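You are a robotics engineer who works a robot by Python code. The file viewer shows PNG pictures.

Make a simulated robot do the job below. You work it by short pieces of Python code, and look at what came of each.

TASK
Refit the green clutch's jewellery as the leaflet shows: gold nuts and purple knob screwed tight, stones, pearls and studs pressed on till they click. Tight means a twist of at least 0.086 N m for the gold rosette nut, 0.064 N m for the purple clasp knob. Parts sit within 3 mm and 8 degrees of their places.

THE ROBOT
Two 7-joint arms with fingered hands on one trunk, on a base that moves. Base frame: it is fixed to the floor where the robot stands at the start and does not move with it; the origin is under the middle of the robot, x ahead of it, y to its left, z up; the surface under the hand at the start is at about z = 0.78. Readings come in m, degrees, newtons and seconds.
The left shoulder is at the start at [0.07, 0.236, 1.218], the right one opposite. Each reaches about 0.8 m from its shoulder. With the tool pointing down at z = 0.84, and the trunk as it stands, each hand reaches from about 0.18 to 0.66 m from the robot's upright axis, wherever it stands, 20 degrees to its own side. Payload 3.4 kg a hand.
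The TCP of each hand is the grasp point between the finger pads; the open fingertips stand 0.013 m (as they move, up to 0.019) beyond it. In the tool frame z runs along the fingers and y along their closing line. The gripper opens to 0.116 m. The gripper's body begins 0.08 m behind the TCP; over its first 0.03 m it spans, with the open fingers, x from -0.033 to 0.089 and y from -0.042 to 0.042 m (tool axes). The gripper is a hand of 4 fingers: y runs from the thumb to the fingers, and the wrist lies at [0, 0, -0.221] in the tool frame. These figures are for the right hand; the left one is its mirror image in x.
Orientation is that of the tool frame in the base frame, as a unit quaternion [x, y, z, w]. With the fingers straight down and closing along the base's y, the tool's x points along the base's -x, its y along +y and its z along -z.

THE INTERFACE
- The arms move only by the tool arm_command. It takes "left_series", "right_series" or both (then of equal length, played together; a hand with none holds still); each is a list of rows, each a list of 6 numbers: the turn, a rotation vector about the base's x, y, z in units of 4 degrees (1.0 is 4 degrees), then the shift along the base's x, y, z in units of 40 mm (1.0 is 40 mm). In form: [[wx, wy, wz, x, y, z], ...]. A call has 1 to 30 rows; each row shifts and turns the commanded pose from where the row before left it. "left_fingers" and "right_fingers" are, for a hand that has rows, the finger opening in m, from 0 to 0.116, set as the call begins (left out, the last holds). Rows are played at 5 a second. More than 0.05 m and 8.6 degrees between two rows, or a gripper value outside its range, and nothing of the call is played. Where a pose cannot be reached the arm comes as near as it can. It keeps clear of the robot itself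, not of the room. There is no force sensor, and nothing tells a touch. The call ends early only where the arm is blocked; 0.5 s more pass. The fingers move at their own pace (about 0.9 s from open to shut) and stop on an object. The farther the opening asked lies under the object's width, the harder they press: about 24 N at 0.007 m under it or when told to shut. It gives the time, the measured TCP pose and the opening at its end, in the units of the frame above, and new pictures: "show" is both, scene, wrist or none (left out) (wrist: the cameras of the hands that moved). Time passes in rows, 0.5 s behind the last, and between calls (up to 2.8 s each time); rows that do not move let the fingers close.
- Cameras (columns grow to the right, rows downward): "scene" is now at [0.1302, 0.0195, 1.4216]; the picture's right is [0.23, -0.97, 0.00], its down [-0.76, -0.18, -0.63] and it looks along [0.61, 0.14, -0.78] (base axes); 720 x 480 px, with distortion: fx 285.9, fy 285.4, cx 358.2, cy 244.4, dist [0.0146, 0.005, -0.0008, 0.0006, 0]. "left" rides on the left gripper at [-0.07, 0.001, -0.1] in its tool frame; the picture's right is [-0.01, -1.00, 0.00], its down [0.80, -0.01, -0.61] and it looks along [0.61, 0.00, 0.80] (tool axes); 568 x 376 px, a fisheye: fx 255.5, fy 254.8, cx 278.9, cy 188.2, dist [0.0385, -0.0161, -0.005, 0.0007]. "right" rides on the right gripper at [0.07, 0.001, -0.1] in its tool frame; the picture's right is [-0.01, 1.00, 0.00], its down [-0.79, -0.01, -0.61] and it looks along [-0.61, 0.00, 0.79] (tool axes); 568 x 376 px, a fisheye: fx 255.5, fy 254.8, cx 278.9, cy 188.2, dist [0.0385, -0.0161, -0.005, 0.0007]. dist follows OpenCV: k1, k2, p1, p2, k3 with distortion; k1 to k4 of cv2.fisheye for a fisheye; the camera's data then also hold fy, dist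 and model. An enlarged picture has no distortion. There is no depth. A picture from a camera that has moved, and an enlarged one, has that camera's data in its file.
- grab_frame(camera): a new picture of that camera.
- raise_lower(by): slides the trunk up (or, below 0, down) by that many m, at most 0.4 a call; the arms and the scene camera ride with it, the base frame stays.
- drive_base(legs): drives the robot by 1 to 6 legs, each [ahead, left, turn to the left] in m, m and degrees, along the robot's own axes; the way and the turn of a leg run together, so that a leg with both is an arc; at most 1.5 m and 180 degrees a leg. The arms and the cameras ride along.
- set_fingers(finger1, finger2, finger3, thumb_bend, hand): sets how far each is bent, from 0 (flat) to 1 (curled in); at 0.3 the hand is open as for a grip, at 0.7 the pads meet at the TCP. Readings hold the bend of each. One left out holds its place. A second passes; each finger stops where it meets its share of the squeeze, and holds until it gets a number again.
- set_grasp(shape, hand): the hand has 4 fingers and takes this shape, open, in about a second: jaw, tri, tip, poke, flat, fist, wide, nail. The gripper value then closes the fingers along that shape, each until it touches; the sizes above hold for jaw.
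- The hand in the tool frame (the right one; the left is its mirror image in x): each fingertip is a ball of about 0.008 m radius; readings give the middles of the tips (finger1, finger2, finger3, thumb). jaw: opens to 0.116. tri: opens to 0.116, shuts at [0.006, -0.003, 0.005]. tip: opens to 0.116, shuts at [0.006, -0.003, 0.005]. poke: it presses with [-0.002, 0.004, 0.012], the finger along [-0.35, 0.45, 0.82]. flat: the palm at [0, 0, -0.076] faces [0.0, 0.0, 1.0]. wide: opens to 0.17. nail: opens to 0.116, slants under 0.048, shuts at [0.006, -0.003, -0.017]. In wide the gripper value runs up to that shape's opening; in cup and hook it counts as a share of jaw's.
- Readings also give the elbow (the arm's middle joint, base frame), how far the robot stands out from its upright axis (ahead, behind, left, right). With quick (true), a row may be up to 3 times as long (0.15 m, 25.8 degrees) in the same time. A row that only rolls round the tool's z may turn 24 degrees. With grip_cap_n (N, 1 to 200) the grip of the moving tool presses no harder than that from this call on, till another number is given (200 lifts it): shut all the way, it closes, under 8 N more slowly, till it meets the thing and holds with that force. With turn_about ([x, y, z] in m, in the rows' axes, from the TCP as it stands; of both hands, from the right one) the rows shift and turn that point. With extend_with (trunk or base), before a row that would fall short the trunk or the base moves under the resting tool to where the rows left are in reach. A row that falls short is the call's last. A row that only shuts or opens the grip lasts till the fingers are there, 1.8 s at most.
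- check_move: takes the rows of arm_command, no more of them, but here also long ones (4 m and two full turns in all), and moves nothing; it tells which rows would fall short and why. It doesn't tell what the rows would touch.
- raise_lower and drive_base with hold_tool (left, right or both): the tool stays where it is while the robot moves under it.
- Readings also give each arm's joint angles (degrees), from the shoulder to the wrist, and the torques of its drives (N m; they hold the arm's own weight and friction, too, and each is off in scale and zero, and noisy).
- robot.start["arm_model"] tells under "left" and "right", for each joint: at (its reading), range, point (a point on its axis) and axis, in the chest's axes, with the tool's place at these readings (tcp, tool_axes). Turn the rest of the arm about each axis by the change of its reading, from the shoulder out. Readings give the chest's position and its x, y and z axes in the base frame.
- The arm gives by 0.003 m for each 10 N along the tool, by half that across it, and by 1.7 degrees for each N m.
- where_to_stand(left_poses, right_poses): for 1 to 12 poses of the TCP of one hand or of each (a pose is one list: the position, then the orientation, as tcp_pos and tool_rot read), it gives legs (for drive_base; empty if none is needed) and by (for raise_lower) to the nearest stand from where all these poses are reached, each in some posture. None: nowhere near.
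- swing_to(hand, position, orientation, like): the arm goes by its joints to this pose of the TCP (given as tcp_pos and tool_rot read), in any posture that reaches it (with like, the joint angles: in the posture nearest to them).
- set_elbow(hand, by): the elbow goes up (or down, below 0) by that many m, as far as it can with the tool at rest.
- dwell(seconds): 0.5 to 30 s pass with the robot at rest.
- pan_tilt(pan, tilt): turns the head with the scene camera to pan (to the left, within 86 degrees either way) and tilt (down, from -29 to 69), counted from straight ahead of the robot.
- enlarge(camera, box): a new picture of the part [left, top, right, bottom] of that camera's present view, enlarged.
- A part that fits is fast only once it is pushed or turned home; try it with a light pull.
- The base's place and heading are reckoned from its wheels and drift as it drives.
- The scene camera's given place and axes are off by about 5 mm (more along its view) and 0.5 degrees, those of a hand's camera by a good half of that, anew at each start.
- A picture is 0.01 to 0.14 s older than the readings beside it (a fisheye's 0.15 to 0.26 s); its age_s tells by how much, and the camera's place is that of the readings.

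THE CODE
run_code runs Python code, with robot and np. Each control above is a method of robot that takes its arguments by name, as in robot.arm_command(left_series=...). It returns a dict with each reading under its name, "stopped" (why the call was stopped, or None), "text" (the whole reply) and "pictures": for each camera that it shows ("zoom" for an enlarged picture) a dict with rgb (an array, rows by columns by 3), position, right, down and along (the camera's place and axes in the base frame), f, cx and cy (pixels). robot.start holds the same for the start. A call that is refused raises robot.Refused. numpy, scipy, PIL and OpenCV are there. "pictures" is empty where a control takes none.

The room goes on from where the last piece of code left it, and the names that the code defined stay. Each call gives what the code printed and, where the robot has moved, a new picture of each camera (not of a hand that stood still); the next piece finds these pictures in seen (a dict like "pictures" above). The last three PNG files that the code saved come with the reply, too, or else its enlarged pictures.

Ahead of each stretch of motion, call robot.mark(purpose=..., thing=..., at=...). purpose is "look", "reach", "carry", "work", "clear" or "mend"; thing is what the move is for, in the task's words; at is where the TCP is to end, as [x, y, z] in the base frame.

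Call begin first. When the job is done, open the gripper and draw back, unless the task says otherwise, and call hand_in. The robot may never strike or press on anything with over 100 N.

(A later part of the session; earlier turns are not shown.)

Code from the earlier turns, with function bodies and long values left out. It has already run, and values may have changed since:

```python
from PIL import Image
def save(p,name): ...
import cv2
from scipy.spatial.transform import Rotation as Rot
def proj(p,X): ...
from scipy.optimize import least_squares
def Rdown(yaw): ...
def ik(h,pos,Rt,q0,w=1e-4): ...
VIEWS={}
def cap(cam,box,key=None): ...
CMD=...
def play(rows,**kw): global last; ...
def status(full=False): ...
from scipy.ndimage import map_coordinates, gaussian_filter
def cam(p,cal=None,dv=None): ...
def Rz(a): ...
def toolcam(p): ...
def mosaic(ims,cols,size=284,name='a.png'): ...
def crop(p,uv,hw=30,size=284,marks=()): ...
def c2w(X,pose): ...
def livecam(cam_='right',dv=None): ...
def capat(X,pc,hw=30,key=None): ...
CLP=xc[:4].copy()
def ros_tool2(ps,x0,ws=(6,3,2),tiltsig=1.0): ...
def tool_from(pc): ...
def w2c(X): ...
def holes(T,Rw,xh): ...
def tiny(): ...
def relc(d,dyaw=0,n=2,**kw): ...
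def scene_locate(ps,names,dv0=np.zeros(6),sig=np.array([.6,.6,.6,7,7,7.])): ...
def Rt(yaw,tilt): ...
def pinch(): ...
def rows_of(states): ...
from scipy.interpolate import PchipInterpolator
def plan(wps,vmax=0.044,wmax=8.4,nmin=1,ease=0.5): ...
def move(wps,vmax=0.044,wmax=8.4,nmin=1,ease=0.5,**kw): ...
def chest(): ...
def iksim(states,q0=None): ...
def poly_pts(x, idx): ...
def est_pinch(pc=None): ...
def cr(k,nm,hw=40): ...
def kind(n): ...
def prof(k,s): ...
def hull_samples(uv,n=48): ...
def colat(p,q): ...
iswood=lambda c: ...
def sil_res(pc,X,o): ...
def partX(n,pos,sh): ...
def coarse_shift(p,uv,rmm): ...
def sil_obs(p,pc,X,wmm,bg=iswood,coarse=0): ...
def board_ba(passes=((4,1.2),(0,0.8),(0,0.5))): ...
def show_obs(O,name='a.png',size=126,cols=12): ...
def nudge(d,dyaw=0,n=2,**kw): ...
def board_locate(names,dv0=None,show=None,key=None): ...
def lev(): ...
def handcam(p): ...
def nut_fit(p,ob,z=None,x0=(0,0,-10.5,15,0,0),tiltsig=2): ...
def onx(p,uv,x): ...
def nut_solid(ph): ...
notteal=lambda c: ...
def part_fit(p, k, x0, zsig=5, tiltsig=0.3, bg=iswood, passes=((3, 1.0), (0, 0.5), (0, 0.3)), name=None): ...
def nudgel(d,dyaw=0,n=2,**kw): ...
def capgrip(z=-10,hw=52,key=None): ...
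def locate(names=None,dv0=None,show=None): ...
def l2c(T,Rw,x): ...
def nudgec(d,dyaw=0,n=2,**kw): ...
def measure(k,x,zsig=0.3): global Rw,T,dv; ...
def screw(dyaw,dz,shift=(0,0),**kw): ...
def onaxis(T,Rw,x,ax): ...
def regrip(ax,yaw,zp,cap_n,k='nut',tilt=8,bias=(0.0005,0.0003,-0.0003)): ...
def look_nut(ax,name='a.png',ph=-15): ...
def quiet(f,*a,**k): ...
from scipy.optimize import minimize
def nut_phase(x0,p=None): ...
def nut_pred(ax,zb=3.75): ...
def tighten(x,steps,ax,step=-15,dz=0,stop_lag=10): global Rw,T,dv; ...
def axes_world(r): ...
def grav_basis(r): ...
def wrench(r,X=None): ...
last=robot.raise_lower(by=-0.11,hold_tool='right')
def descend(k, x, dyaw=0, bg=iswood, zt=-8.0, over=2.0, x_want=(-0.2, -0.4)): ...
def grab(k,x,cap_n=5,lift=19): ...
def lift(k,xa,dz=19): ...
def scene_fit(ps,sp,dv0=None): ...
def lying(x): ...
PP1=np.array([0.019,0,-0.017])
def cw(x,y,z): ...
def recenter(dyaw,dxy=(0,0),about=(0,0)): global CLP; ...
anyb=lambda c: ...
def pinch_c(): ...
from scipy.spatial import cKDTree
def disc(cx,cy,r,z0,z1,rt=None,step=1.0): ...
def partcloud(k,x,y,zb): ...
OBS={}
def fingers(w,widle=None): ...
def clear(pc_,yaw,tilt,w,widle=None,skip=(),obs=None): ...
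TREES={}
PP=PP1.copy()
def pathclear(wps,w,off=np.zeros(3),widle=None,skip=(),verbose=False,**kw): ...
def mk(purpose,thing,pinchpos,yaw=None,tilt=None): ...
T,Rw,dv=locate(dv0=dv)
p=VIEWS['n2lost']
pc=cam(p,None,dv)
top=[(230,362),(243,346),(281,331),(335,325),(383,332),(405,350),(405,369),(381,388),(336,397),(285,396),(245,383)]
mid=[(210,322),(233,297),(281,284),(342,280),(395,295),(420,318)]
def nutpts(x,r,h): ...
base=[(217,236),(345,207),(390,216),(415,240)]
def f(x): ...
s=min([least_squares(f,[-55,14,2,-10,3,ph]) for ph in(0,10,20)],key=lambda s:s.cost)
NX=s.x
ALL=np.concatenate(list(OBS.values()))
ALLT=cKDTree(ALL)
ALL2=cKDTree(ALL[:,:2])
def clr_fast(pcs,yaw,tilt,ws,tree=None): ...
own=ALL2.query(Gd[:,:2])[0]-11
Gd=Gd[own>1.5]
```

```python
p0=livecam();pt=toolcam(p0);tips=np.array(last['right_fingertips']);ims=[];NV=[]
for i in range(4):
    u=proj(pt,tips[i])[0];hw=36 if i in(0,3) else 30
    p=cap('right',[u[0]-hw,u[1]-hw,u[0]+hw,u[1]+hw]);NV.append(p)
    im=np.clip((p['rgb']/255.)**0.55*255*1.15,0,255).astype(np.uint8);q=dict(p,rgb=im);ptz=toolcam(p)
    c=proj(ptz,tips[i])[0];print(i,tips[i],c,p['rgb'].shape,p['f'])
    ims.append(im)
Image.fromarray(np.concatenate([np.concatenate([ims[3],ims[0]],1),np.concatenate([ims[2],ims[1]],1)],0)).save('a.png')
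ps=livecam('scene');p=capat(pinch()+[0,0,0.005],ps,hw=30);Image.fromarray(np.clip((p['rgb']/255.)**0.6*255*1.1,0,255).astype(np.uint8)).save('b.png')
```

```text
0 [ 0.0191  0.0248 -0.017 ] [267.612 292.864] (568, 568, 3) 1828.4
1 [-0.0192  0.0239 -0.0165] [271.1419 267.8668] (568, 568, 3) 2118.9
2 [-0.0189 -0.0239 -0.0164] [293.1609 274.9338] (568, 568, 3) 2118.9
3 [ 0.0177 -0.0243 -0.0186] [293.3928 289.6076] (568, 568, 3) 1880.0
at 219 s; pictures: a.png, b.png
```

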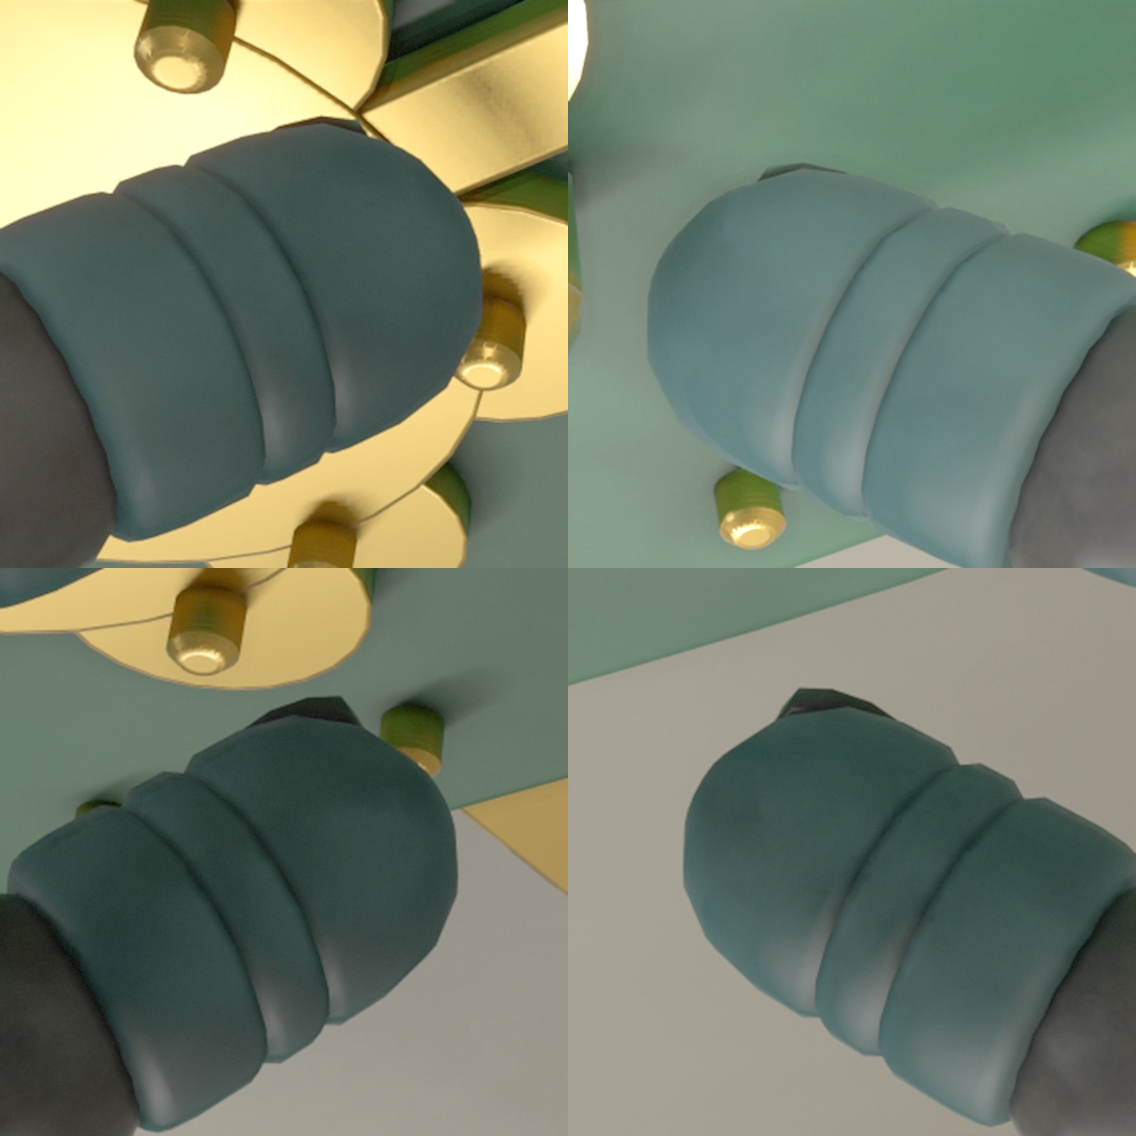

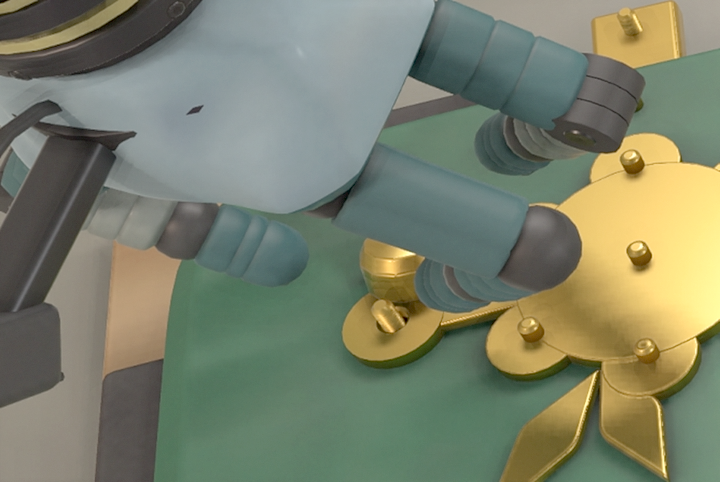

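```python
CMD['roll']=0.0
def Rt(yaw,tilt,roll=None):
    roll=CMD['roll'] if roll is None else roll
    return Rdown(yaw)@Rot.from_euler('y',-tilt,degrees=True).as_matrix()@Rot.from_euler('x',roll,degrees=True).as_matrix()
def lev(): return Rot.from_euler('y',-CMD['tilt'],degrees=True).as_matrix()@Rot.from_euler('x',CMD['roll'],degrees=True).as_matrix()
def rows_of(states):
    p0,R0=CMD['pos'],CMD['R'];rows=[]
    for s_ in states:
        R1=Rt(*s_[3:6]);p1=s_[:3]-R1@PP
        rows.append(np.r_[Rot.from_matrix(R1@R0.T).as_rotvec(degrees=True)/4,(p1-p0)/0.04]);p0,R0=p1,R1
    return np.array(rows)
def plan(wps,vmax=0.044,wmax=8.4,nmin=1,ease=0.5):
    Pn=[np.r_[pinch(),CMD['yaw'],CMD['tilt'],CMD['roll']]]
    for w in wps:Pn.append(np.r_[w[0],w[1],w[2],w[3] if len(w)>3 else Pn[-1][5]])
    Pn=np.array(Pn)
    d=np.maximum(np.linalg.norm(np.diff(Pn[:,:3],axis=0),axis=1)/vmax,np.linalg.norm(np.diff(Pn[:,3:],axis=0),axis=1)/wmax);T_=np.r_[0,np.cumsum(np.maximum(d,0.3))]
    f=PchipInterpolator(T_/T_[-1],Pn);n=max(nmin,int(T_[-1]),1)
    while True:
        t=np.linspace(0,1,n+1)[1:];st=f((1-ease)*t+ease*(3*t**2-2*t**3));rows=rows_of(st)
        if np.linalg.norm(rows[:,3:],axis=1).max()*0.04<=min(0.0495,vmax*1.12) and np.linalg.norm(rows[:,:3],axis=1).max()*4<=min(8.55,wmax*1.05):return st,rows
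        n+=1
def move(wps,vmax=0.044,wmax=8.4,nmin=1,ease=0.5,**kw):
    st,rows=plan(wps,vmax,wmax,nmin,ease);k=int(np.ceil(len(rows)/30));ch=np.array_split(np.arange(len(rows)),k)
    for c in ch:
        play(rows[c],**kw);kw.pop('right_fingers',None);CMD['yaw'],CMD['tilt'],CMD['roll']=st[c[-1],3:6]
        if last['stopped']:print('STOPPED',last['stopped']);break
    return last
def iksim(states,q0=None):
    cp,cR=chest();q=np.array(last['right_joint angles']) if q0 is None else q0;out=[]
    for s_ in states:
        R1=Rt(*s_[3:6]);q,e=ik('right',cR.T@(np.array(s_[:3])-R1@PP-cp),cR.T@R1,q);out.append(np.r_[q,e*100])
    return np.array(out)
def clear(pc_,yaw,tilt,w,widle=None,skip=(),obs=None,roll=0):
    obs=OBS if obs is None else obs
    P,Rr,I=fingers(w,widle);X=(P-PP1*1000)@(Rz(-CLP[3])@Rt(yaw,tilt,roll)).T+np.array(pc_,float);best=[(99,''),(99,'')]
    for n,C in obs.items():
        if n in skip:continue
        if n not in TREES or TREES[n][0] is not C:TREES[n]=(C,cKDTree(C))
        d=TREES[n][1].query(X)[0]-Rr
        for j in(0,1):best[j]=min(best[j],(round(float(d[I==j].min()),1),n))
    return best
print(np.abs(Rt(CMD['yaw'],CMD['tilt'])-CMD['R']).max())
ax=Rot.from_rotvec([NX[3],NX[4],0],degrees=True).apply([0,0,1]);G0=NX[:3]+ax*7.5;print(G0)
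for yaw in(330,335,339):
    for tl in(3,6,9):print(yaw,tl,[clear([G0[0],G0[1],10.6],yaw,tl,w,wi,roll=4) for w,wi in((29,29),(18,15),(18,0))])
print(iksim([np.r_[cw(*G0),338,6,4],np.r_[cw(-60,0,24),338,23,4],np.r_[cw(-60,0,14),280,12,0],np.r_[cw(-60,0,14),220,9,0]]).round(1))
print(Rz(-CLP[3])@Rt(338,6,4)@[0,0.02,0])
```

```text
7.327471962526033e-15
[-54.4357  15.8365  10.2602]
330 3 [[(0.1, 'ros'), (2.7, 'P0')], [(0.1, 'ros'), (5.3, 'P0')], [(0.1, 'ros'), (1.9, 'P1')]]
330 6 [[(0.1, 'ros'), (4.0, 'P0')], [(0.1, 'ros'), (6.4, 'P1')], [(0.1, 'ros'), (3.4, 'P1')]]
330 9 [[(0.1, 'ros'), (5.5, 'P0')], [(0.0, 'ros'), (7.8, 'P1')], [(0.0, 'ros'), (5.1, 'P1')]]
335 3 [[(0.1, 'ros'), (0.4, 'P0')], [(0.5, 'ros'), (3.3, 'P0')], [(0.5, 'ros'), (3.6, 'P1')]]
335 6 [[(0.1, 'ros'), (1.9, 'P0')], [(0.5, 'ros'), (4.9, 'P0')], [(0.5, 'ros'), (5.0, 'P1')]]
335 9 [[(0.1, 'ros'), (3.4, 'P0')], [(0.5, 'ros'), (6.5, 'P0')], [(0.5, 'ros'), (6.5, 'P1')]]
339 3 [[(0.1, 'ros'), (-1.4, 'P0')], [(0.2, 'ros'), (1.8, 'P0')], [(0.2, 'ros'), (3.0, 'P1')]]
339 6 [[(0.1, 'ros'), (0.4, 'P0')], [(0.2, 'ros'), (3.4, 'P0')], [(0.2, 'ros'), (4.6, 'P1')]]
339 9 [[(0.1, 'ros'), (2.2, 'P0')], [(0.2, 'ros'), (5.1, 'P0')], [(0.2, 'ros'), (6.4, 'P1')]]
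[[  80.3   13.6  -85.1   60.1 -104.7   92.4 -171.     0. ]
 [  83.9   10.8  -91.6   69.9 -114.5   97.7 -157.9    0. ]
 [  78.4   11.6  -81.8   62.2 -106.8  101.1 -110.     0. ]
 [  74.    13.5  -73.8   63.4 -103.9  100.8  -51.7    0. ]]
[-0.0179  0.0087 -0.0014]
at 219 s; pictures: none, as the robot has not moved
```

```python
off=pinch()-(T+Rw@PP)
mk('mend','gold nut',cw(G0[0],G0[1],10.4),335,6)
move([(cw(G0[0],G0[1],17.0)+off,335,6,4)],vmax=0.008,nmin=4,right_fingers=0.029);status()
T,Rw,dv=locate(dv0=dv);print(pinch_c());save(capgrip(hw=70),'a.png')
```

```text
t 220.2 stop None tcp [0.6294 0.5066 0.8338] yaw 335.0 err mm [1.1 1.3 0.8] deg [-0.23 -0.11  0.2 ] open 0.029
  q [79.0, 15.1, -81.5, 63.1, -107.3, 95.4, -167.6] tau [15.99, -0.48, 5.21, 1.11, -0.09, -0.04, -0.01]
locate ['P0', 'P1', 'FL'] dv [-0.07  0.02  0.59 -0.62  2.2  -2.35] sd [0.15 0.08 0.2 ] cost 7.8 pinch-cmd [-0.4  4.5 -1.2] rot [-0.31 -0.15  1.03]
[-55.3203  14.1719  16.0672]
at 220 s; pictures: scene, right, a.png
```

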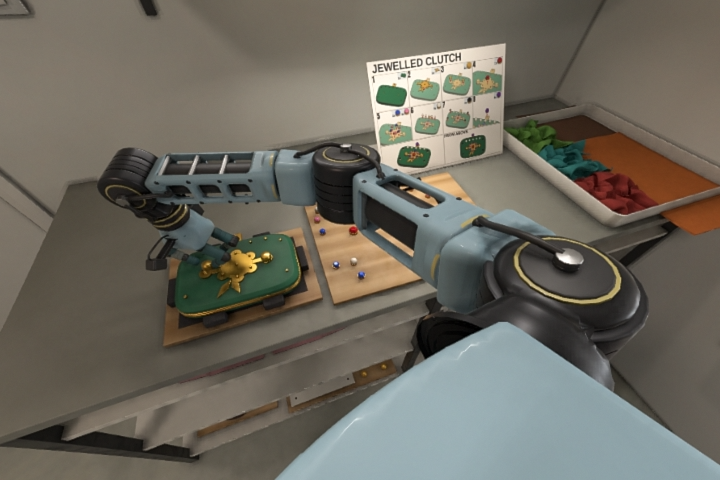

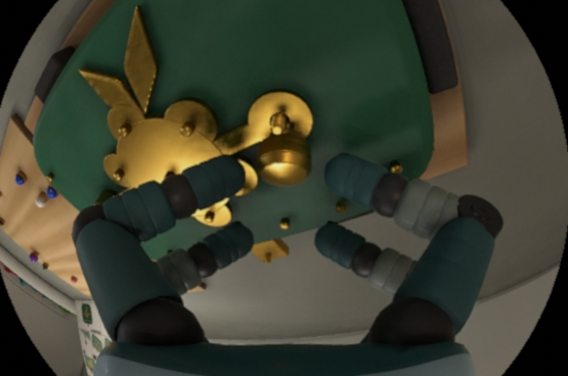

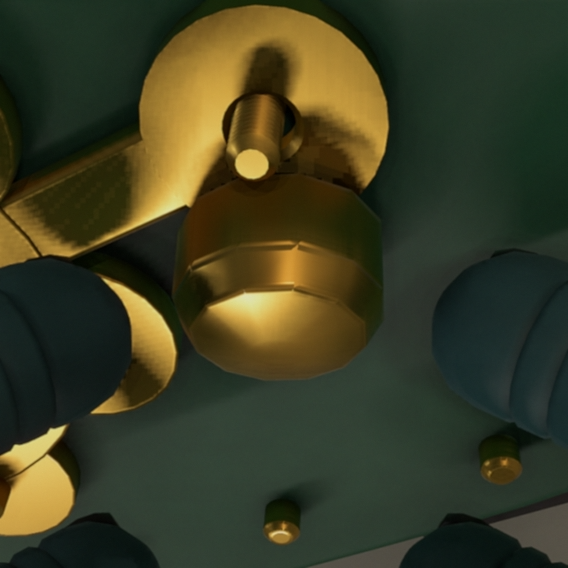

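```python
p2=capgrip(hw=70,key='n2l2');pc2=cam(p2,None,dv)
top2=[(188,331),(205,305),(243,291),(293,288),(338,300),(365,322),(366,348),(346,367),(311,378),(268,380),(230,369),(200,352)]
mid2=[(172,290),(192,263),(236,244),(296,242),(350,255),(382,285)];base2=[(187,207),(300,173),(350,186),(381,218)]
def f2(x):
    out=[]
    for pts,r,h in((top2,8.9,12),(mid2,11.02,8.35),(base2,11.02,0)):
        out+=list(cKDTree(proj(pc2,nutpts(x,r,h))).query(pts)[0])
    for pts,r,h in((top,8.9,12),(mid,11.02,8.35),(base,11.02,0)):
        out+=list(cKDTree(proj(pc,nutpts(x,r,h))).query(pts)[0])
    return np.r_[out]
s=least_squares(f2,NX,loss='soft_l1',diff_step=1e-2);print(s.x.round(1),s.cost);NX=s.x
ax=Rot.from_rotvec([NX[3],NX[4],0],degrees=True).apply([0,0,1]);G0=NX[:3]+ax*7.3;print(G0)
d=G0-pinch_c();nudgec([d[0],d[1],d[2]-1.5],n=2);status();print(wrench(last))
T,Rw,dv=locate(dv0=dv);print(pinch_c());save(capgrip(hw=70),'a.png')
```

```text
[-55.1  13.9   3.1 -15.4   7.   -7.9] 46.72781154224578
[-54.2356  15.8321  10.1084]
t 220.9 stop None tcp [0.6294 0.5057 0.8275] yaw 335.0 err mm [-0.7  1.4  2. ] deg [-0.23 -0.11  0.2 ] open 0.0291
  q [78.5, 15.5, -81.8, 63.3, -107.6, 94.7, -167.7] tau [13.48, -0.63, 4.32, 0.84, -0.15, 0.0, -0.08]
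[ 0.5431 -0.1182 -3.9739  0.0165]
locate ['P0', 'P1', 'FL'] dv [ 0.02  0.01  0.84 -0.24  1.61 -2.22] sd [0.16 0.07 0.19] cost 19.4 pinch-cmd [-0.6  3.2  0.5] rot [-0.16 -0.33  1.25]
[-53.0137  15.5735  10.3193]
at 221 s; pictures: scene, right, a.png
```

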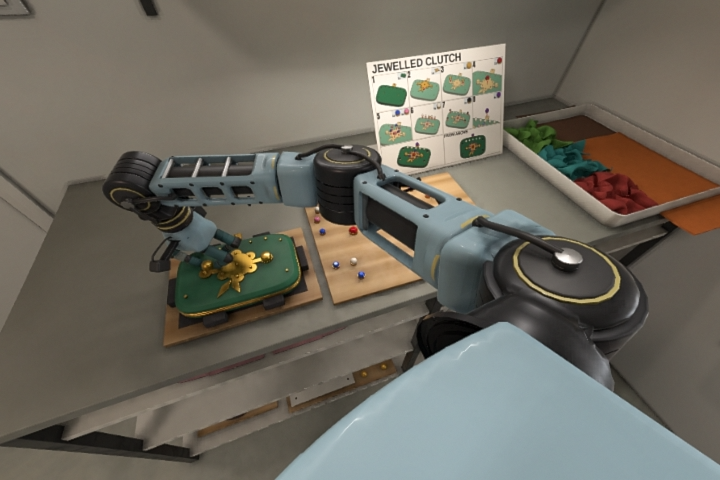

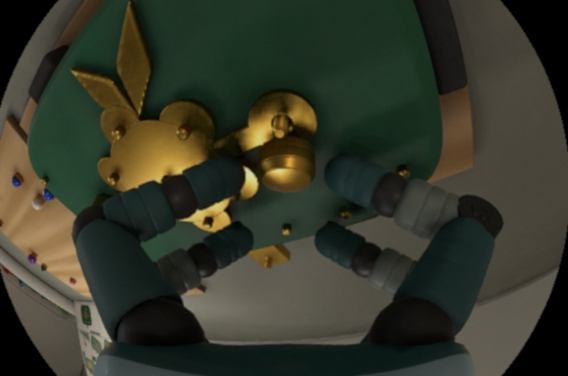

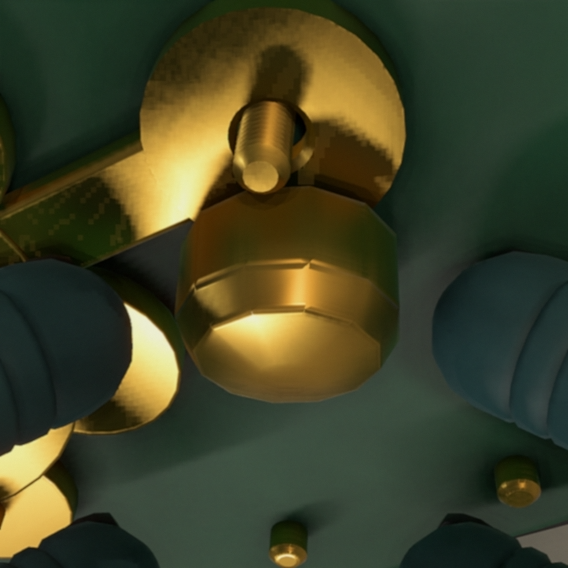

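```python
def tipsum():
    t=np.array(last['right_fingertips'])*1000
    print('  t %.1f op %.1f gap1 %.1f (mid %.1f) z1 %.1f %.1f | gap2 %.1f z2 %.1f %.1f'%(last['time'],last['right_opening']*1000,t[0,1]-t[3,1]-16,(t[0,1]+t[3,1])/2,t[0,2],t[3,2],t[1,1]-t[2,1]-16,t[1,2],t[2,2]))
tipsum()
play([[0]*6]*8,right_fingers=0.0,grip_cap_n=5);tipsum();status()
pa=capgrip(hw=62,key='g0');save(pa,'a.png')
```

```text
t 220.9 op 29.1 gap1 29.4 (mid 0.4) z1 -17.0 -18.7 | gap2 27.7 z2 -18.4 -16.5
  t 223.1 op 12.3 gap1 19.0 (mid 0.0) z1 -18.3 -17.9 | gap2 -3.4 z2 -18.0 -19.1
t 223.1 stop None tcp [0.6297 0.5054 0.827 ] yaw 335.0 err mm [-0.4  1.1  1.5] deg [-0.24 -0.11  0.31] open 0.0123
  q [78.5, 15.4, -81.8, 63.2, -107.6, 94.7, -167.8] tau [13.89, -0.93, 4.54, 0.85, 0.05, -0.04, -0.03]
at 223 s; pictures: scene, right, a.png
```

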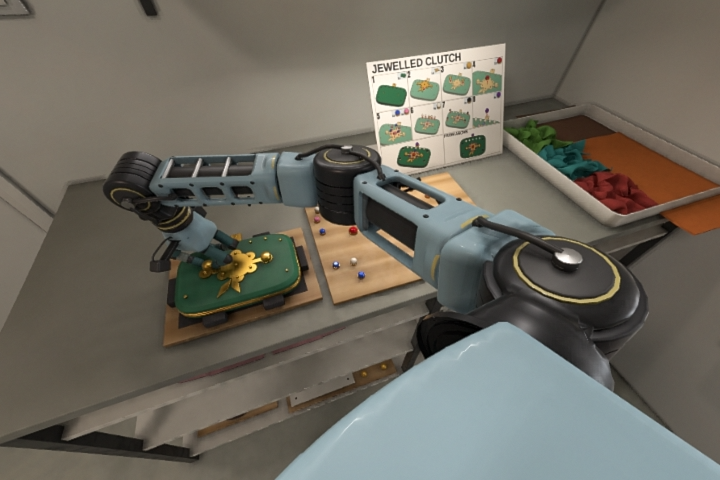

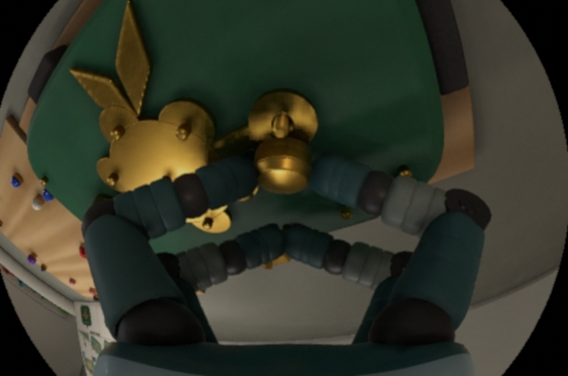

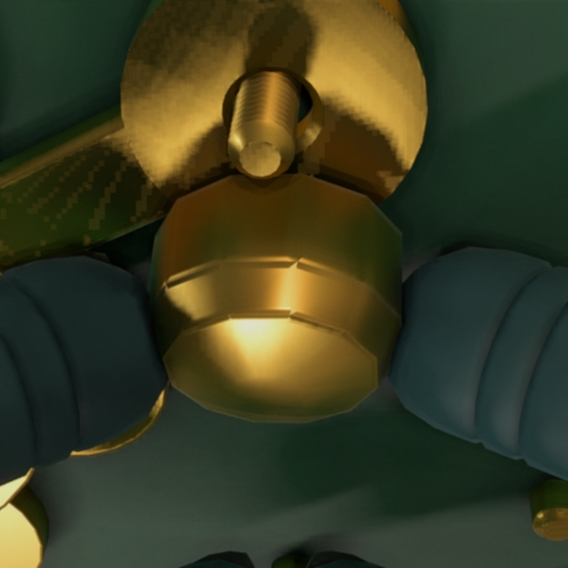

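```python
def edgeim(p):
    g=np.log(p['rgb'].astype(float)+15);return np.minimum(np.sqrt(sum(gaussian_filter(g[...,c],1.5,order=o)**2 for c in range(3) for o in((0,1),(1,0)))),0.08).astype(np.float32)
def shift_between(p1,p2,box,m=30):
    a=edgeim(p1)[box[1]:box[3],box[0]:box[2]];b=edgeim(p2)[box[1]-m:box[3]+m,box[0]-m:box[2]+m]
    r=cv2.matchTemplate(b,a,cv2.TM_CCOEFF_NORMED);j,i=np.unravel_index(r.argmax(),r.shape);return i-m,j-m,round(float(r.max()),2)
nudgec([0.6,1.4,8],n=3);tipsum();status();pb=capgrip(hw=62,key='g1');print(shift_between(pa,pb,(170,240,390,430)))
last=robot.dwell(seconds=2.0);tipsum();pc_=capgrip(hw=62,key='g2');print(shift_between(pb,pc_,(170,240,390,430)))
Image.fromarray(np.concatenate([pb['rgb'],pc_['rgb']],1)).save('a.png')
```

```text
t 224.1 op 12.0 gap1 16.8 (mid -1.1) z1 -18.1 -17.9 | gap2 -2.7 z2 -18.0 -17.9
t 224.1 stop None tcp [0.6319 0.5054 0.8344] yaw 335.0 err mm [0.4 1.6 0.9] deg [-0.31 -0.44  0.33] open 0.012
  q [79.3, 15.4, -81.5, 63.2, -107.2, 95.4, -167.9] tau [16.97, -1.05, 5.5, 1.13, -0.03, 0.18, 0.04]
(np.int64(-2), np.int64(-20), 0.48)
  t 226.1 op 12.0 gap1 16.8 (mid -1.1) z1 -18.1 -17.9 | gap2 -2.7 z2 -18.0 -17.9
(np.int64(0), np.int64(0), 0.95)
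at 226 s; pictures: scene, right, a.png
```

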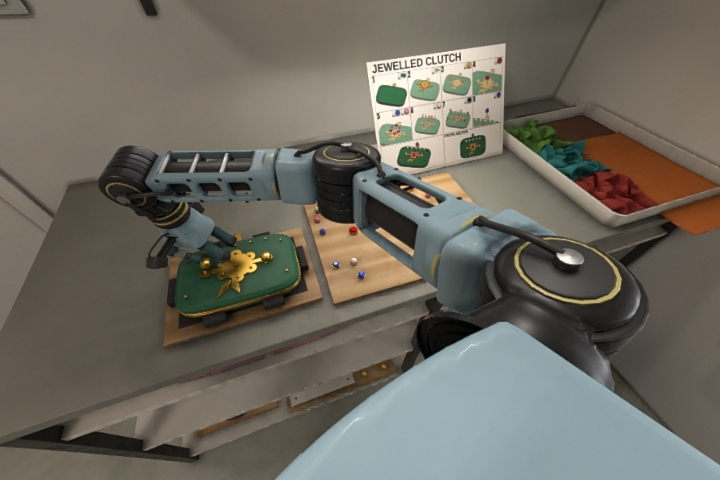

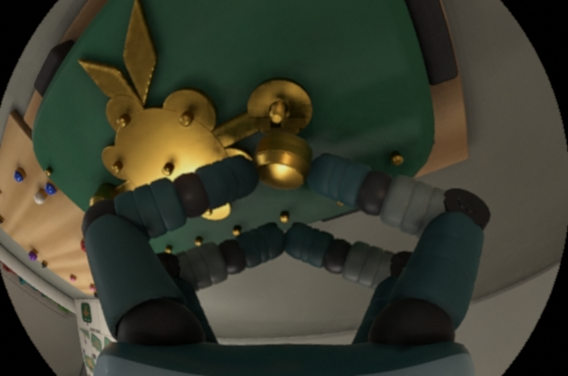

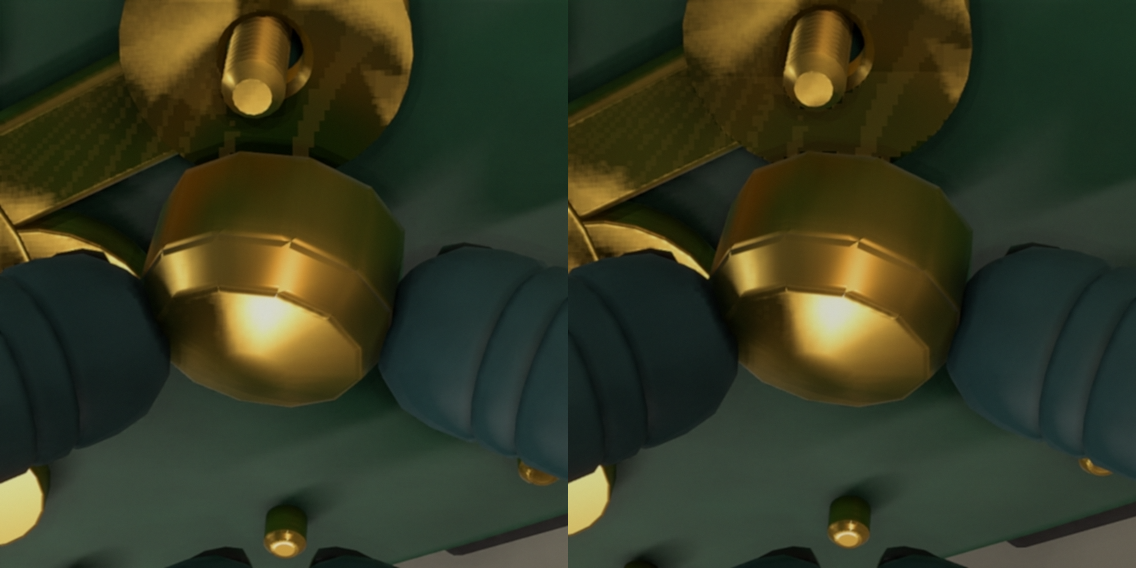

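```python
def nutring(x,r,h):
    a=np.radians(np.linspace(0,360,1440));rr=r*np.cos(np.radians(15))/np.cos(np.radians((np.degrees(a)-x[3])%30-15))
    return (np.c_[rr*np.cos(a),rr*np.sin(a),h+0*a]@Rot.from_rotvec([x[4],x[5],0],degrees=True).as_matrix().T+x[:3])*1e-3
def nut_manual(p,top,mid,base,x0):
    ph=handcam(p)
    def f(x):
        out=[]
        for pts,r,h in((top,8.9,12),(mid,11.02,8.35),(base,11.02,0)):
            out+=list(cKDTree(proj(ph,nutring(x,r,h))).query(pts)[0])
        c=x[:3]+Rot.from_rotvec([x[4],x[5],0],degrees=True).apply([0,0,8])
        return np.r_[out,(c[0]-0)*1.0]
    s=min([minimize(lambda x:(f(x)**2).sum(),np.r_[x0[:3],p_,x0[4:]],method='Powell') for p_ in(0,10,20)],key=lambda s:s.fun)
    uv=np.concatenate([proj(ph,nutring(s.x,r,h)[::40]) for r,h in((8.9,12),(11.02,8.35),(11.02,0))])
    print('nut',s.x.round(1),'cost %.0f'%s.fun);return s.x,crop(p,uv.mean(0),170,480,marks=uv)
xn,im=nut_manual(pb,[(172,325),(186,302),(222,288),(278,293),(328,317),(360,348),(361,376),(339,398),(293,406),(245,401),(200,381),(176,352)],[(143,272),(170,243),(222,232),(291,240),(354,270),(391,310)],[(160,205),(186,171),(240,152),(308,155),(372,186),(405,231)],np.array([2,-1,-8,0,-10,-15.]))
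Image.fromarray(im).save('a.png')
T,Rw,dv=locate(dv0=dv);print(pinch_c(),l2c(T,Rw,xn))
F=np.diag([1.,-1,-1])@lev();axT=F.T@Rot.from_rotvec([xn[4],xn[5],0],degrees=True).apply([0,0,1]);bT=F.T@(xn[:3]*1e-3)
s=least_squares(lambda a:(Rt(335,*a)@axT)[:2],[20,10]);print('tilt,roll',s.x)
print(iksim([np.r_[cw(-60,0,24),335,*s.x]]).round(1),Rz(-CLP[3])@Rt(335,*s.x)@bT*1000)
```

```text
nut [  3.2  -0.1  -8.1 -12.7  -7.4 -17.9] cost 365
locate ['P1', 'P2', 'P3', 'P4', 'FL'] dv [-0.44 -0.04  0.53 -0.87  2.59 -1.41] sd [0.1  0.04 0.14] cost 6.6 pinch-cmd [ 0.1  4.9 -0.1] rot [-0.64 -0.33  0.8 ]
[-54.018   17.7202  17.7112] [-55.5283  14.9658   9.5596]
tilt,roll [23.7935 11.9702]
[[  82.7    3.   -89.9   55.9 -114.4  104.7 -160.6    0. ]] [ 0.5477 -0.9907 -8.6623]
at 226 s; pictures: a.png
```

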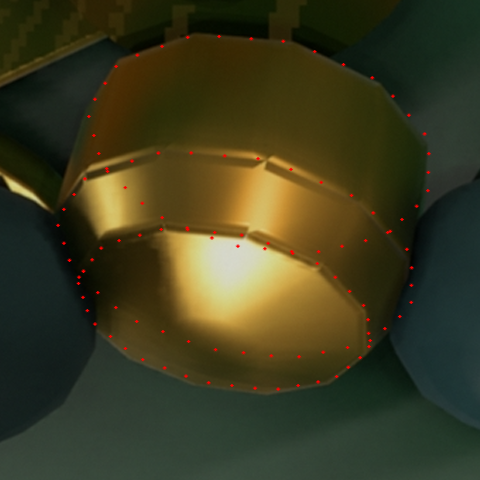

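```python
def nut_corners(p,obs,x0,cx=0.0):
    # obs: list of (ring, k, (u,v)); corner angle = phase+30k
    ph=handcam(p);RG={'t':(8.9,12),'m':(11.02,8.35),'b':(11.02,0)}
    def P(x):
        X=np.array([[RG[r][0]*np.cos(np.radians(x[3]+30*k)),RG[r][0]*np.sin(np.radians(x[3]+30*k)),RG[r][1]] for r,k,_ in obs])
        return proj(ph,(X@Rot.from_rotvec([x[4],x[5],0],degrees=True).as_matrix().T+x[:3])*1e-3)
    U=np.array([o[2] for o in obs],float)
    def f(x):
        c=x[:3]+Rot.from_rotvec([x[4],x[5],0],degrees=True).apply([0,0,8]);return np.r_[(P(x)-U).ravel()/2,(c[0]-cx)/0.7]
    s=least_squares(f,x0,loss='soft_l1');uv=np.concatenate([proj(ph,nutring(s.x,r,h)[::40]) for r,h in RG.values()])
    print('nut',s.x.round(1),'cost %.1f'%s.cost,'sd',np.sqrt(np.diag(np.linalg.inv(s.jac.T@s.jac))).round(2));print((P(s.x)-U).round().T);return s.x,crop(p,uv.mean(0),170,480,marks=uv)
tp=[(172,325),(186,302),(222,288),(278,293),(328,317),(360,348),(361,376),(339,398),(293,406),(245,401),(200,381),(176,352)]
obs=[('t',2-i,u) for i,u in enumerate(tp)]+[('m',2-i,u) for i,u in enumerate([(143,272),(170,243),(222,232),(291,240),(354,270),(391,310)])]+[('b',2-i,u) for i,u in enumerate([(160,205),(186,171),(240,152),(308,155),(372,186),(405,231)])]
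xn,im=nut_corners(pb,obs,np.array([3,-1,-8,20,-10,-17.]));Image.fromarray(im).save('a.png')
F=np.diag([1.,-1,-1])@lev();axT=F.T@Rot.from_rotvec([xn[4],xn[5],0],degrees=True).apply([0,0,1]);bT=F.T@(xn[:3]*1e-3)
s=least_squares(lambda a:(Rt(335,*a)@axT)[:2],[20,10]);print('tilt,roll',s.x);TR=s.x
print(iksim([np.r_[cw(-60,0,24),335,*s.x]]).round(1),Rz(-CLP[3])@Rt(335,*s.x)@bT*1000)
```

```text
nut [  2.6  -0.2  -8.7  17.3  -8.2 -17.1] cost 35.7 sd [0.32 0.1  0.37 0.42 0.48 0.54]
[[-15. -10.  -2.   0.   2.   1.   1.  -2.   1.  -1.  -1.  -9.   0.  -5.  -2.   1.   2.   1.   6.   3.   2.   2.  -0.   1.]
 [ -1.  -3.  -1.   0.  -1.  -1.   0.  -1.  -2.  -3.  -1.   1.  10.   7.   1.   0.  -1.  -1.   2.   1.   1.   4.   2.  -2.]]
tilt,roll [22.941  12.7611]
[[  82.7    2.4  -89.7   54.2 -113.8  104.9 -161.5    0. ]] [ 0.987  -0.4614 -9.0539]
at 226 s; pictures: a.png
```

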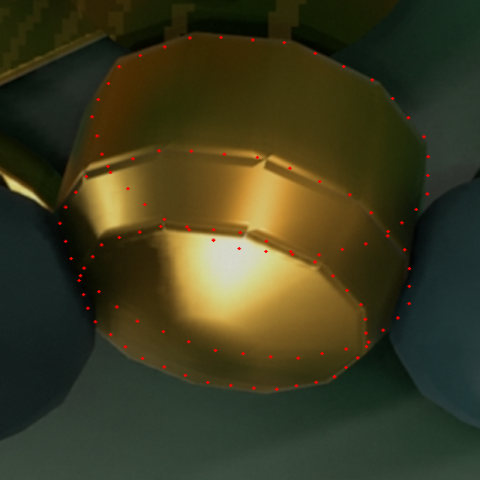

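```python
off=pinch()-(T+Rw@PP);bo=Rz(-CLP[3])@Rt(335,*TR)@bT*1000
tgt=np.array([-60.2,0,15.0])-bo
mk('carry','gold nut',cw(tgt[0],tgt[1],15),335,23)
move([(cw(-55.5,14,25)+off,335,15,9),(cw(*tgt)+off,335,*TR)],vmax=0.005,wmax=4,ease=0.3);tipsum();status()
pd=capgrip(hw=62,key='g3');save(pd,'a.png')
T,Rw,dv=locate(dv0=dv);print(pinch_c(),w2c(T+Rw@(PP+bT)),Rz(-CLP[3])@Rw@axT)
# overlay the pose that was fitted before
ph=toolcam(pd);X=np.concatenate([nutring(xn,r,h)[::40] for r,h in((8.9,12),(11.02,8.35),(11.02,0))])@F+PP;uv=proj(ph,X);Image.fromarray(crop(pd,uv.mean(0),200,560,marks=uv)).save('a.png')
```

```text
t 227.8 op 11.9 gap1 16.8 (mid -1.1) z1 -17.3 -17.9 | gap2 -2.7 z2 -18.0 -17.9
t 227.8 stop None tcp [0.617  0.5082 0.8498] yaw 335.0 err mm [1.3 2.  2.9] deg [-0.02 -0.38  0.34] open 0.0119
  q [85.0, 3.7, -93.6, 56.8, -109.8, 103.5, -159.8] tau [16.48, -0.72, 4.85, 0.1, -0.19, 0.35, -0.13]
locate ['P1', 'P2', 'P3', 'FL'] dv [-0.4   0.07  0.48  0.45  2.06 -1.36] sd [0.3  0.07 0.27] cost 18.7 pinch-cmd [1.1 5.2 0.7] rot [-0.46 -0.28  0.6 ]
[-61.4235   1.5622  24.8565] [[-60.3569   1.1517  15.8092]] [-0.0083 -0.0045  1.    ]
at 228 s; pictures: scene, right, a.png
```

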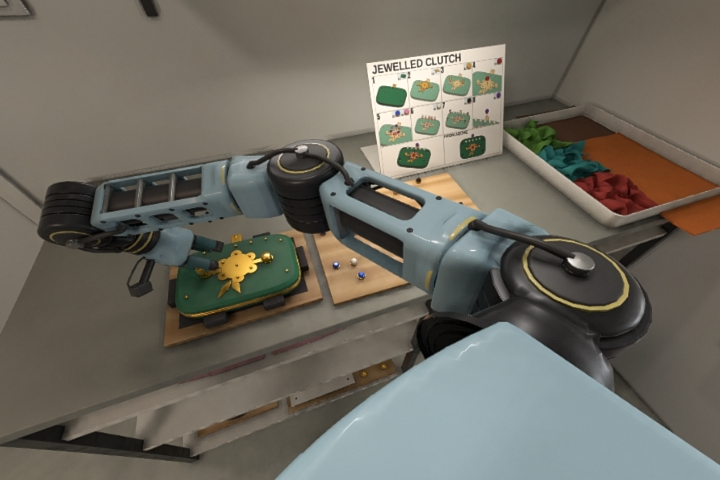

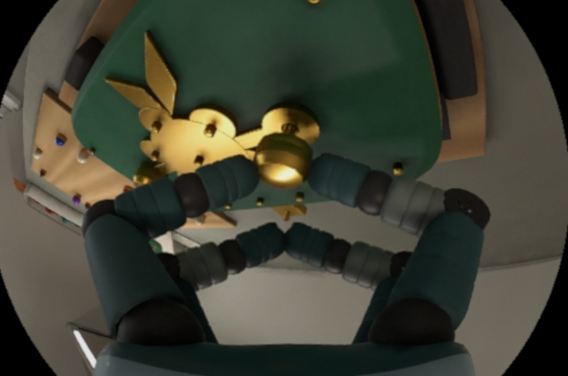

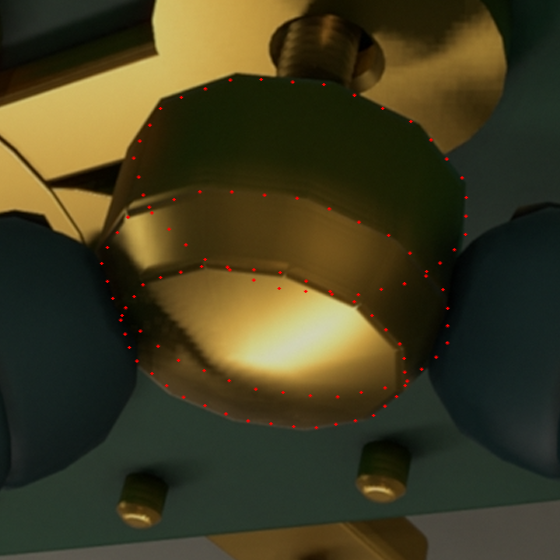

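```python
def inhand_show(name='a.png'):
    pd=capgrip(hw=62);ph=toolcam(pd);X=np.concatenate([nutring(xn,r,h)[::40] for r,h in((8.9,12),(11.02,8.35),(11.02,0))])@F+PP;uv=proj(ph,X)
    st=proj(cam(pd,None,dv),c2w(np.array([[-60.2,0,z] for z in(0,2,4,6,8,10,11.7)])*1e-3,CLP))
    Image.fromarray(crop(pd,uv.mean(0)-[0,30],230,560,marks=np.r_[uv,st])).save(name)
nudgec([0.15,-1.2,-3.0],n=2);tipsum();status()
T,Rw,dv=locate(dv0=dv);print(pinch_c(),w2c(T+Rw@(PP+bT)));inhand_show()
```

```text
t 228.8 op 11.6 gap1 17.6 (mid 0.4) z1 -16.8 -17.9 | gap2 -2.7 z2 -18.0 -17.9
t 228.8 stop None tcp [0.6154 0.5084 0.8461] yaw 335.0 err mm [0.9 2.5 2.2] deg [-0.09 -0.27  0.19] open 0.0116
  q [84.6, 3.8, -93.8, 57.1, -109.9, 103.2, -159.5] tau [15.06, 0.34, 4.94, 0.71, -0.15, 0.19, 0.0]
locate ['P1', 'P2', 'P3'] dv [-0.31 -0.01  0.43  0.08  2.67 -1.21] sd [1.03 0.33 0.61] cost 11.9 pinch-cmd [1.1 5.1 0.6] rot [-0.43 -0.37  0.7 ]
[-61.2046   0.3237  21.7915] [[-60.1409  -0.0707  12.7431]]
at 229 s; pictures: scene, right, a.png
```

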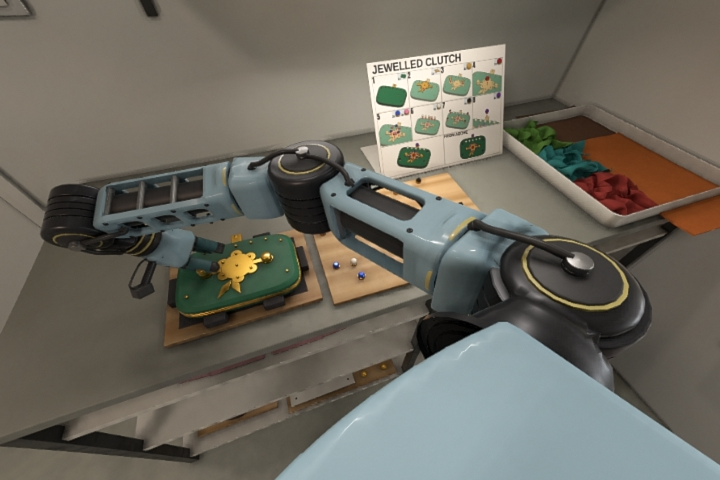

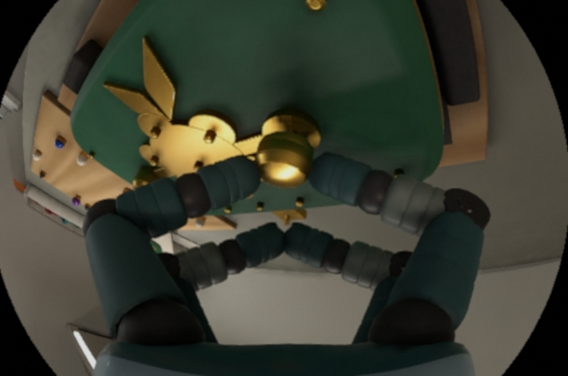

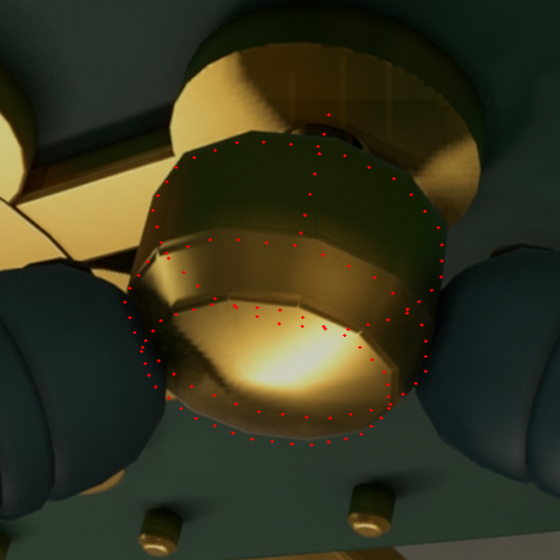

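```python
nudgec([0,0,-5.5],n=3);tipsum();status();print(wrench(last))
T,Rw,dv=locate(dv0=dv);print(pinch_c(),w2c(T+Rw@(PP+bT)));inhand_show()
```

```text
t 229.8 op 10.8 gap1 16.0 (mid -0.4) z1 -16.3 -17.9 | gap2 -3.7 z2 -18.0 -18.2
t 229.8 stop None tcp [0.6149 0.5091 0.8413] yaw 335.0 err mm [0.4 3.2 2.9] deg [-0.   -0.4   0.23] open 0.0108
  q [84.2, 3.7, -94.1, 56.7, -110.1, 102.6, -159.5] tau [14.33, -0.08, 4.46, 0.74, 0.06, 0.21, -0.09]
[-0.9284 -0.2048 -1.8297  0.002 ]
locate ['P0', 'P1', 'P2', 'P3', 'NL'] dv [-0.6   0.14  0.36  1.18  2.37 -1.54] sd [0.11 0.09 0.17] cost 16.6 pinch-cmd [1.9 4.8 0.9] rot [-0.54 -0.09  0.51]
[-60.8783   1.1152  16.5314] [[-59.802    0.672    7.4868]]
at 230 s; pictures: scene, right, a.png
```

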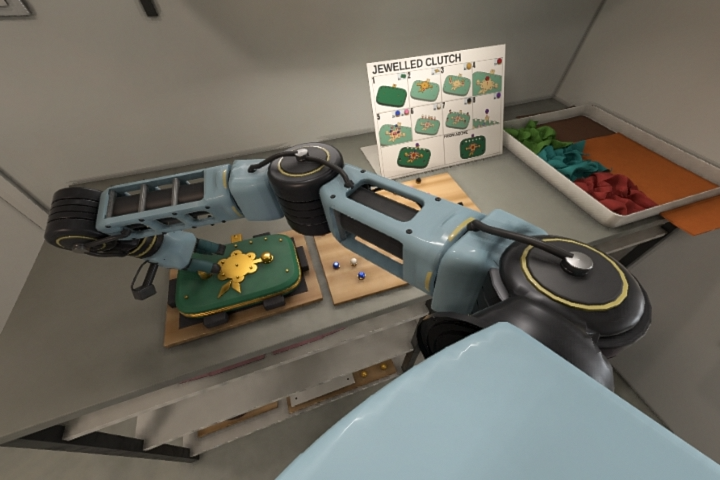

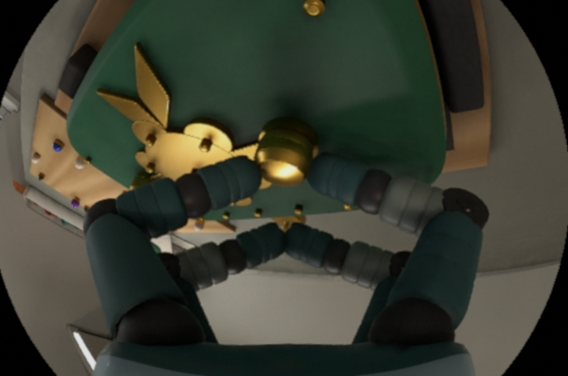

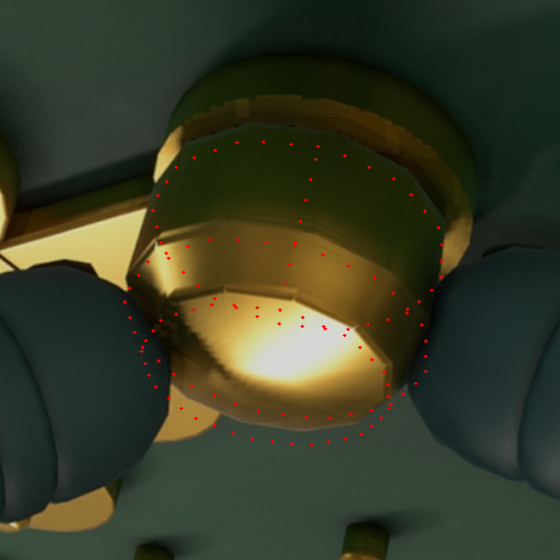

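```python
SLx=(-60.2,0.0)
off=pinch()-(T+Rw@PP)
mk('reach','gold nut',cw(-60.2,0,14.0),335,8)
move([(cw(-60.2,0,14.2)+off,335,8,0)],wmax=5,nmin=4,right_fingers=0.029);status()
T,Rw,dv=locate(dv0=dv);print(pinch_c())
xp=nut_pred(SLx,6.4);c,x,im=nut_phase(np.r_[xp,0]);print(xp,c,x,onaxis(T,Rw,x,SLx));Image.fromarray(im).save('a.png')
```

```text
t 231.2 stop None tcp [0.6145 0.5101 0.8315] yaw 335.0 err mm [2.  0.3 1.8] deg [-0.38 -0.73 -0.04] open 0.0294
  q [81.1, 18.7, -87.1, 73.1, -106.3, 90.6, -159.8] tau [14.5, 0.07, 5.48, 0.57, -0.03, -0.02, -0.09]
locate ['P1', 'NL', 'NR'] dv [-1.05  0.34  0.33  0.11  2.5  -1.25] sd [0.13 0.04 0.33] cost 19.3 pinch-cmd [0.3 4.1 1.1] rot [-1.37 -0.26  0.34]
[-59.5447  -1.6277  14.4173]
[-1.0123 -1.5044 -8.0042] -0.105 [-2.2078 -1.0979 -7.6549  7.1862  0.      0.    ] [-59.8329  -0.1908   8.1794]
at 231 s; pictures: scene, right, a.png
```

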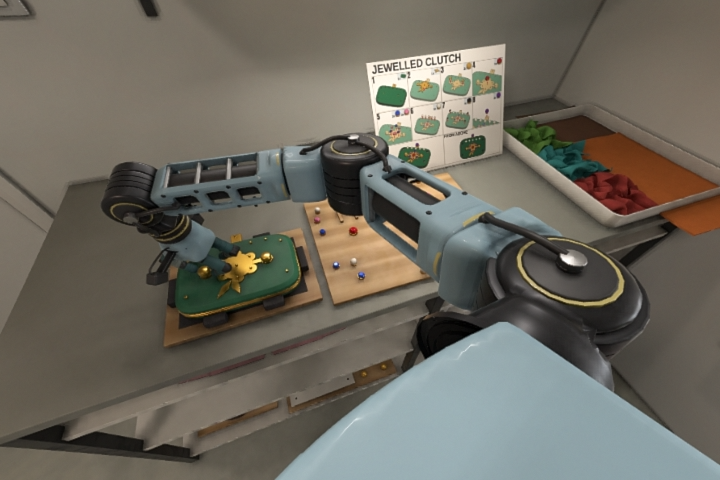

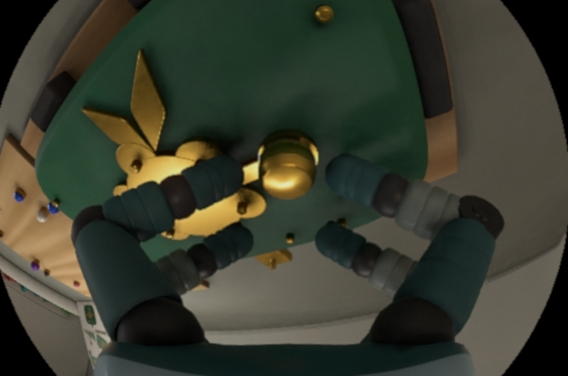

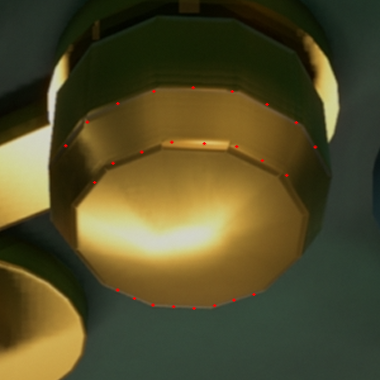

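```python
nudgec([-0.7,1.7,-0.5],dyaw=-4,n=1)
play([[0]*6]*5,right_fingers=0.0,grip_cap_n=6);tipsum()
c,x0_,i0=nut_phase(np.r_[0,0,-7.5,0]);print(c,x0_)
mk('work','gold nut',cw(-60.2,0,13.4),10,8)
screw(-150,-0.8);tipsum();status()
T,Rw,dv=locate(dv0=dv);print(pinch_c())
xp=nut_pred(SLx,6.2);c,x,i1=nut_phase(np.r_[xp,0]);print(xp,c,x,onaxis(T,Rw,x,SLx));mosaic([i0,i1],2,380)
```

```text
t 233.6 op 11.8 gap1 15.6 (mid -0.6) z1 -18.5 -18.4 | gap2 -4.6 z2 -18.1 -17.6
-0.105 [ 0.2361  0.542  -6.5343 16.6411  0.      0.    ]
  t 238.1 op 12.0 gap1 15.6 (mid -0.6) z1 -18.5 -18.4 | gap2 -4.6 z2 -18.1 -17.6
t 238.1 stop None tcp [0.5735 0.5212 0.8317] yaw 181.0 err mm [-0.3  2.1  3.3] deg [-0.39  0.26  0.06] open 0.012
  q [73.8, 17.3, -74.7, 68.6, -100.2, 95.5, -11.2] tau [14.32, 0.66, 5.64, 1.9, 0.16, 0.45, 0.05]
locate ['P1', 'P2', 'P3', 'FL', 'NL'] dv [ 0.29  0.19  2.08 -0.27 -0.45 -2.25] sd [0.02 0.03 0.06] cost 43.1 pinch-cmd [-0.8  3.1  0.1] rot [-0.03  0.5   2.32]
[-59.333   -1.1635  12.1186]
[ 1.2126  0.8713 -5.9082] -0.106 [ 1.466   0.8617 -5.7574 17.4572  0.      0.    ] [-60.1887   0.       6.0328]
at 238 s; pictures: scene, right, a.png
```

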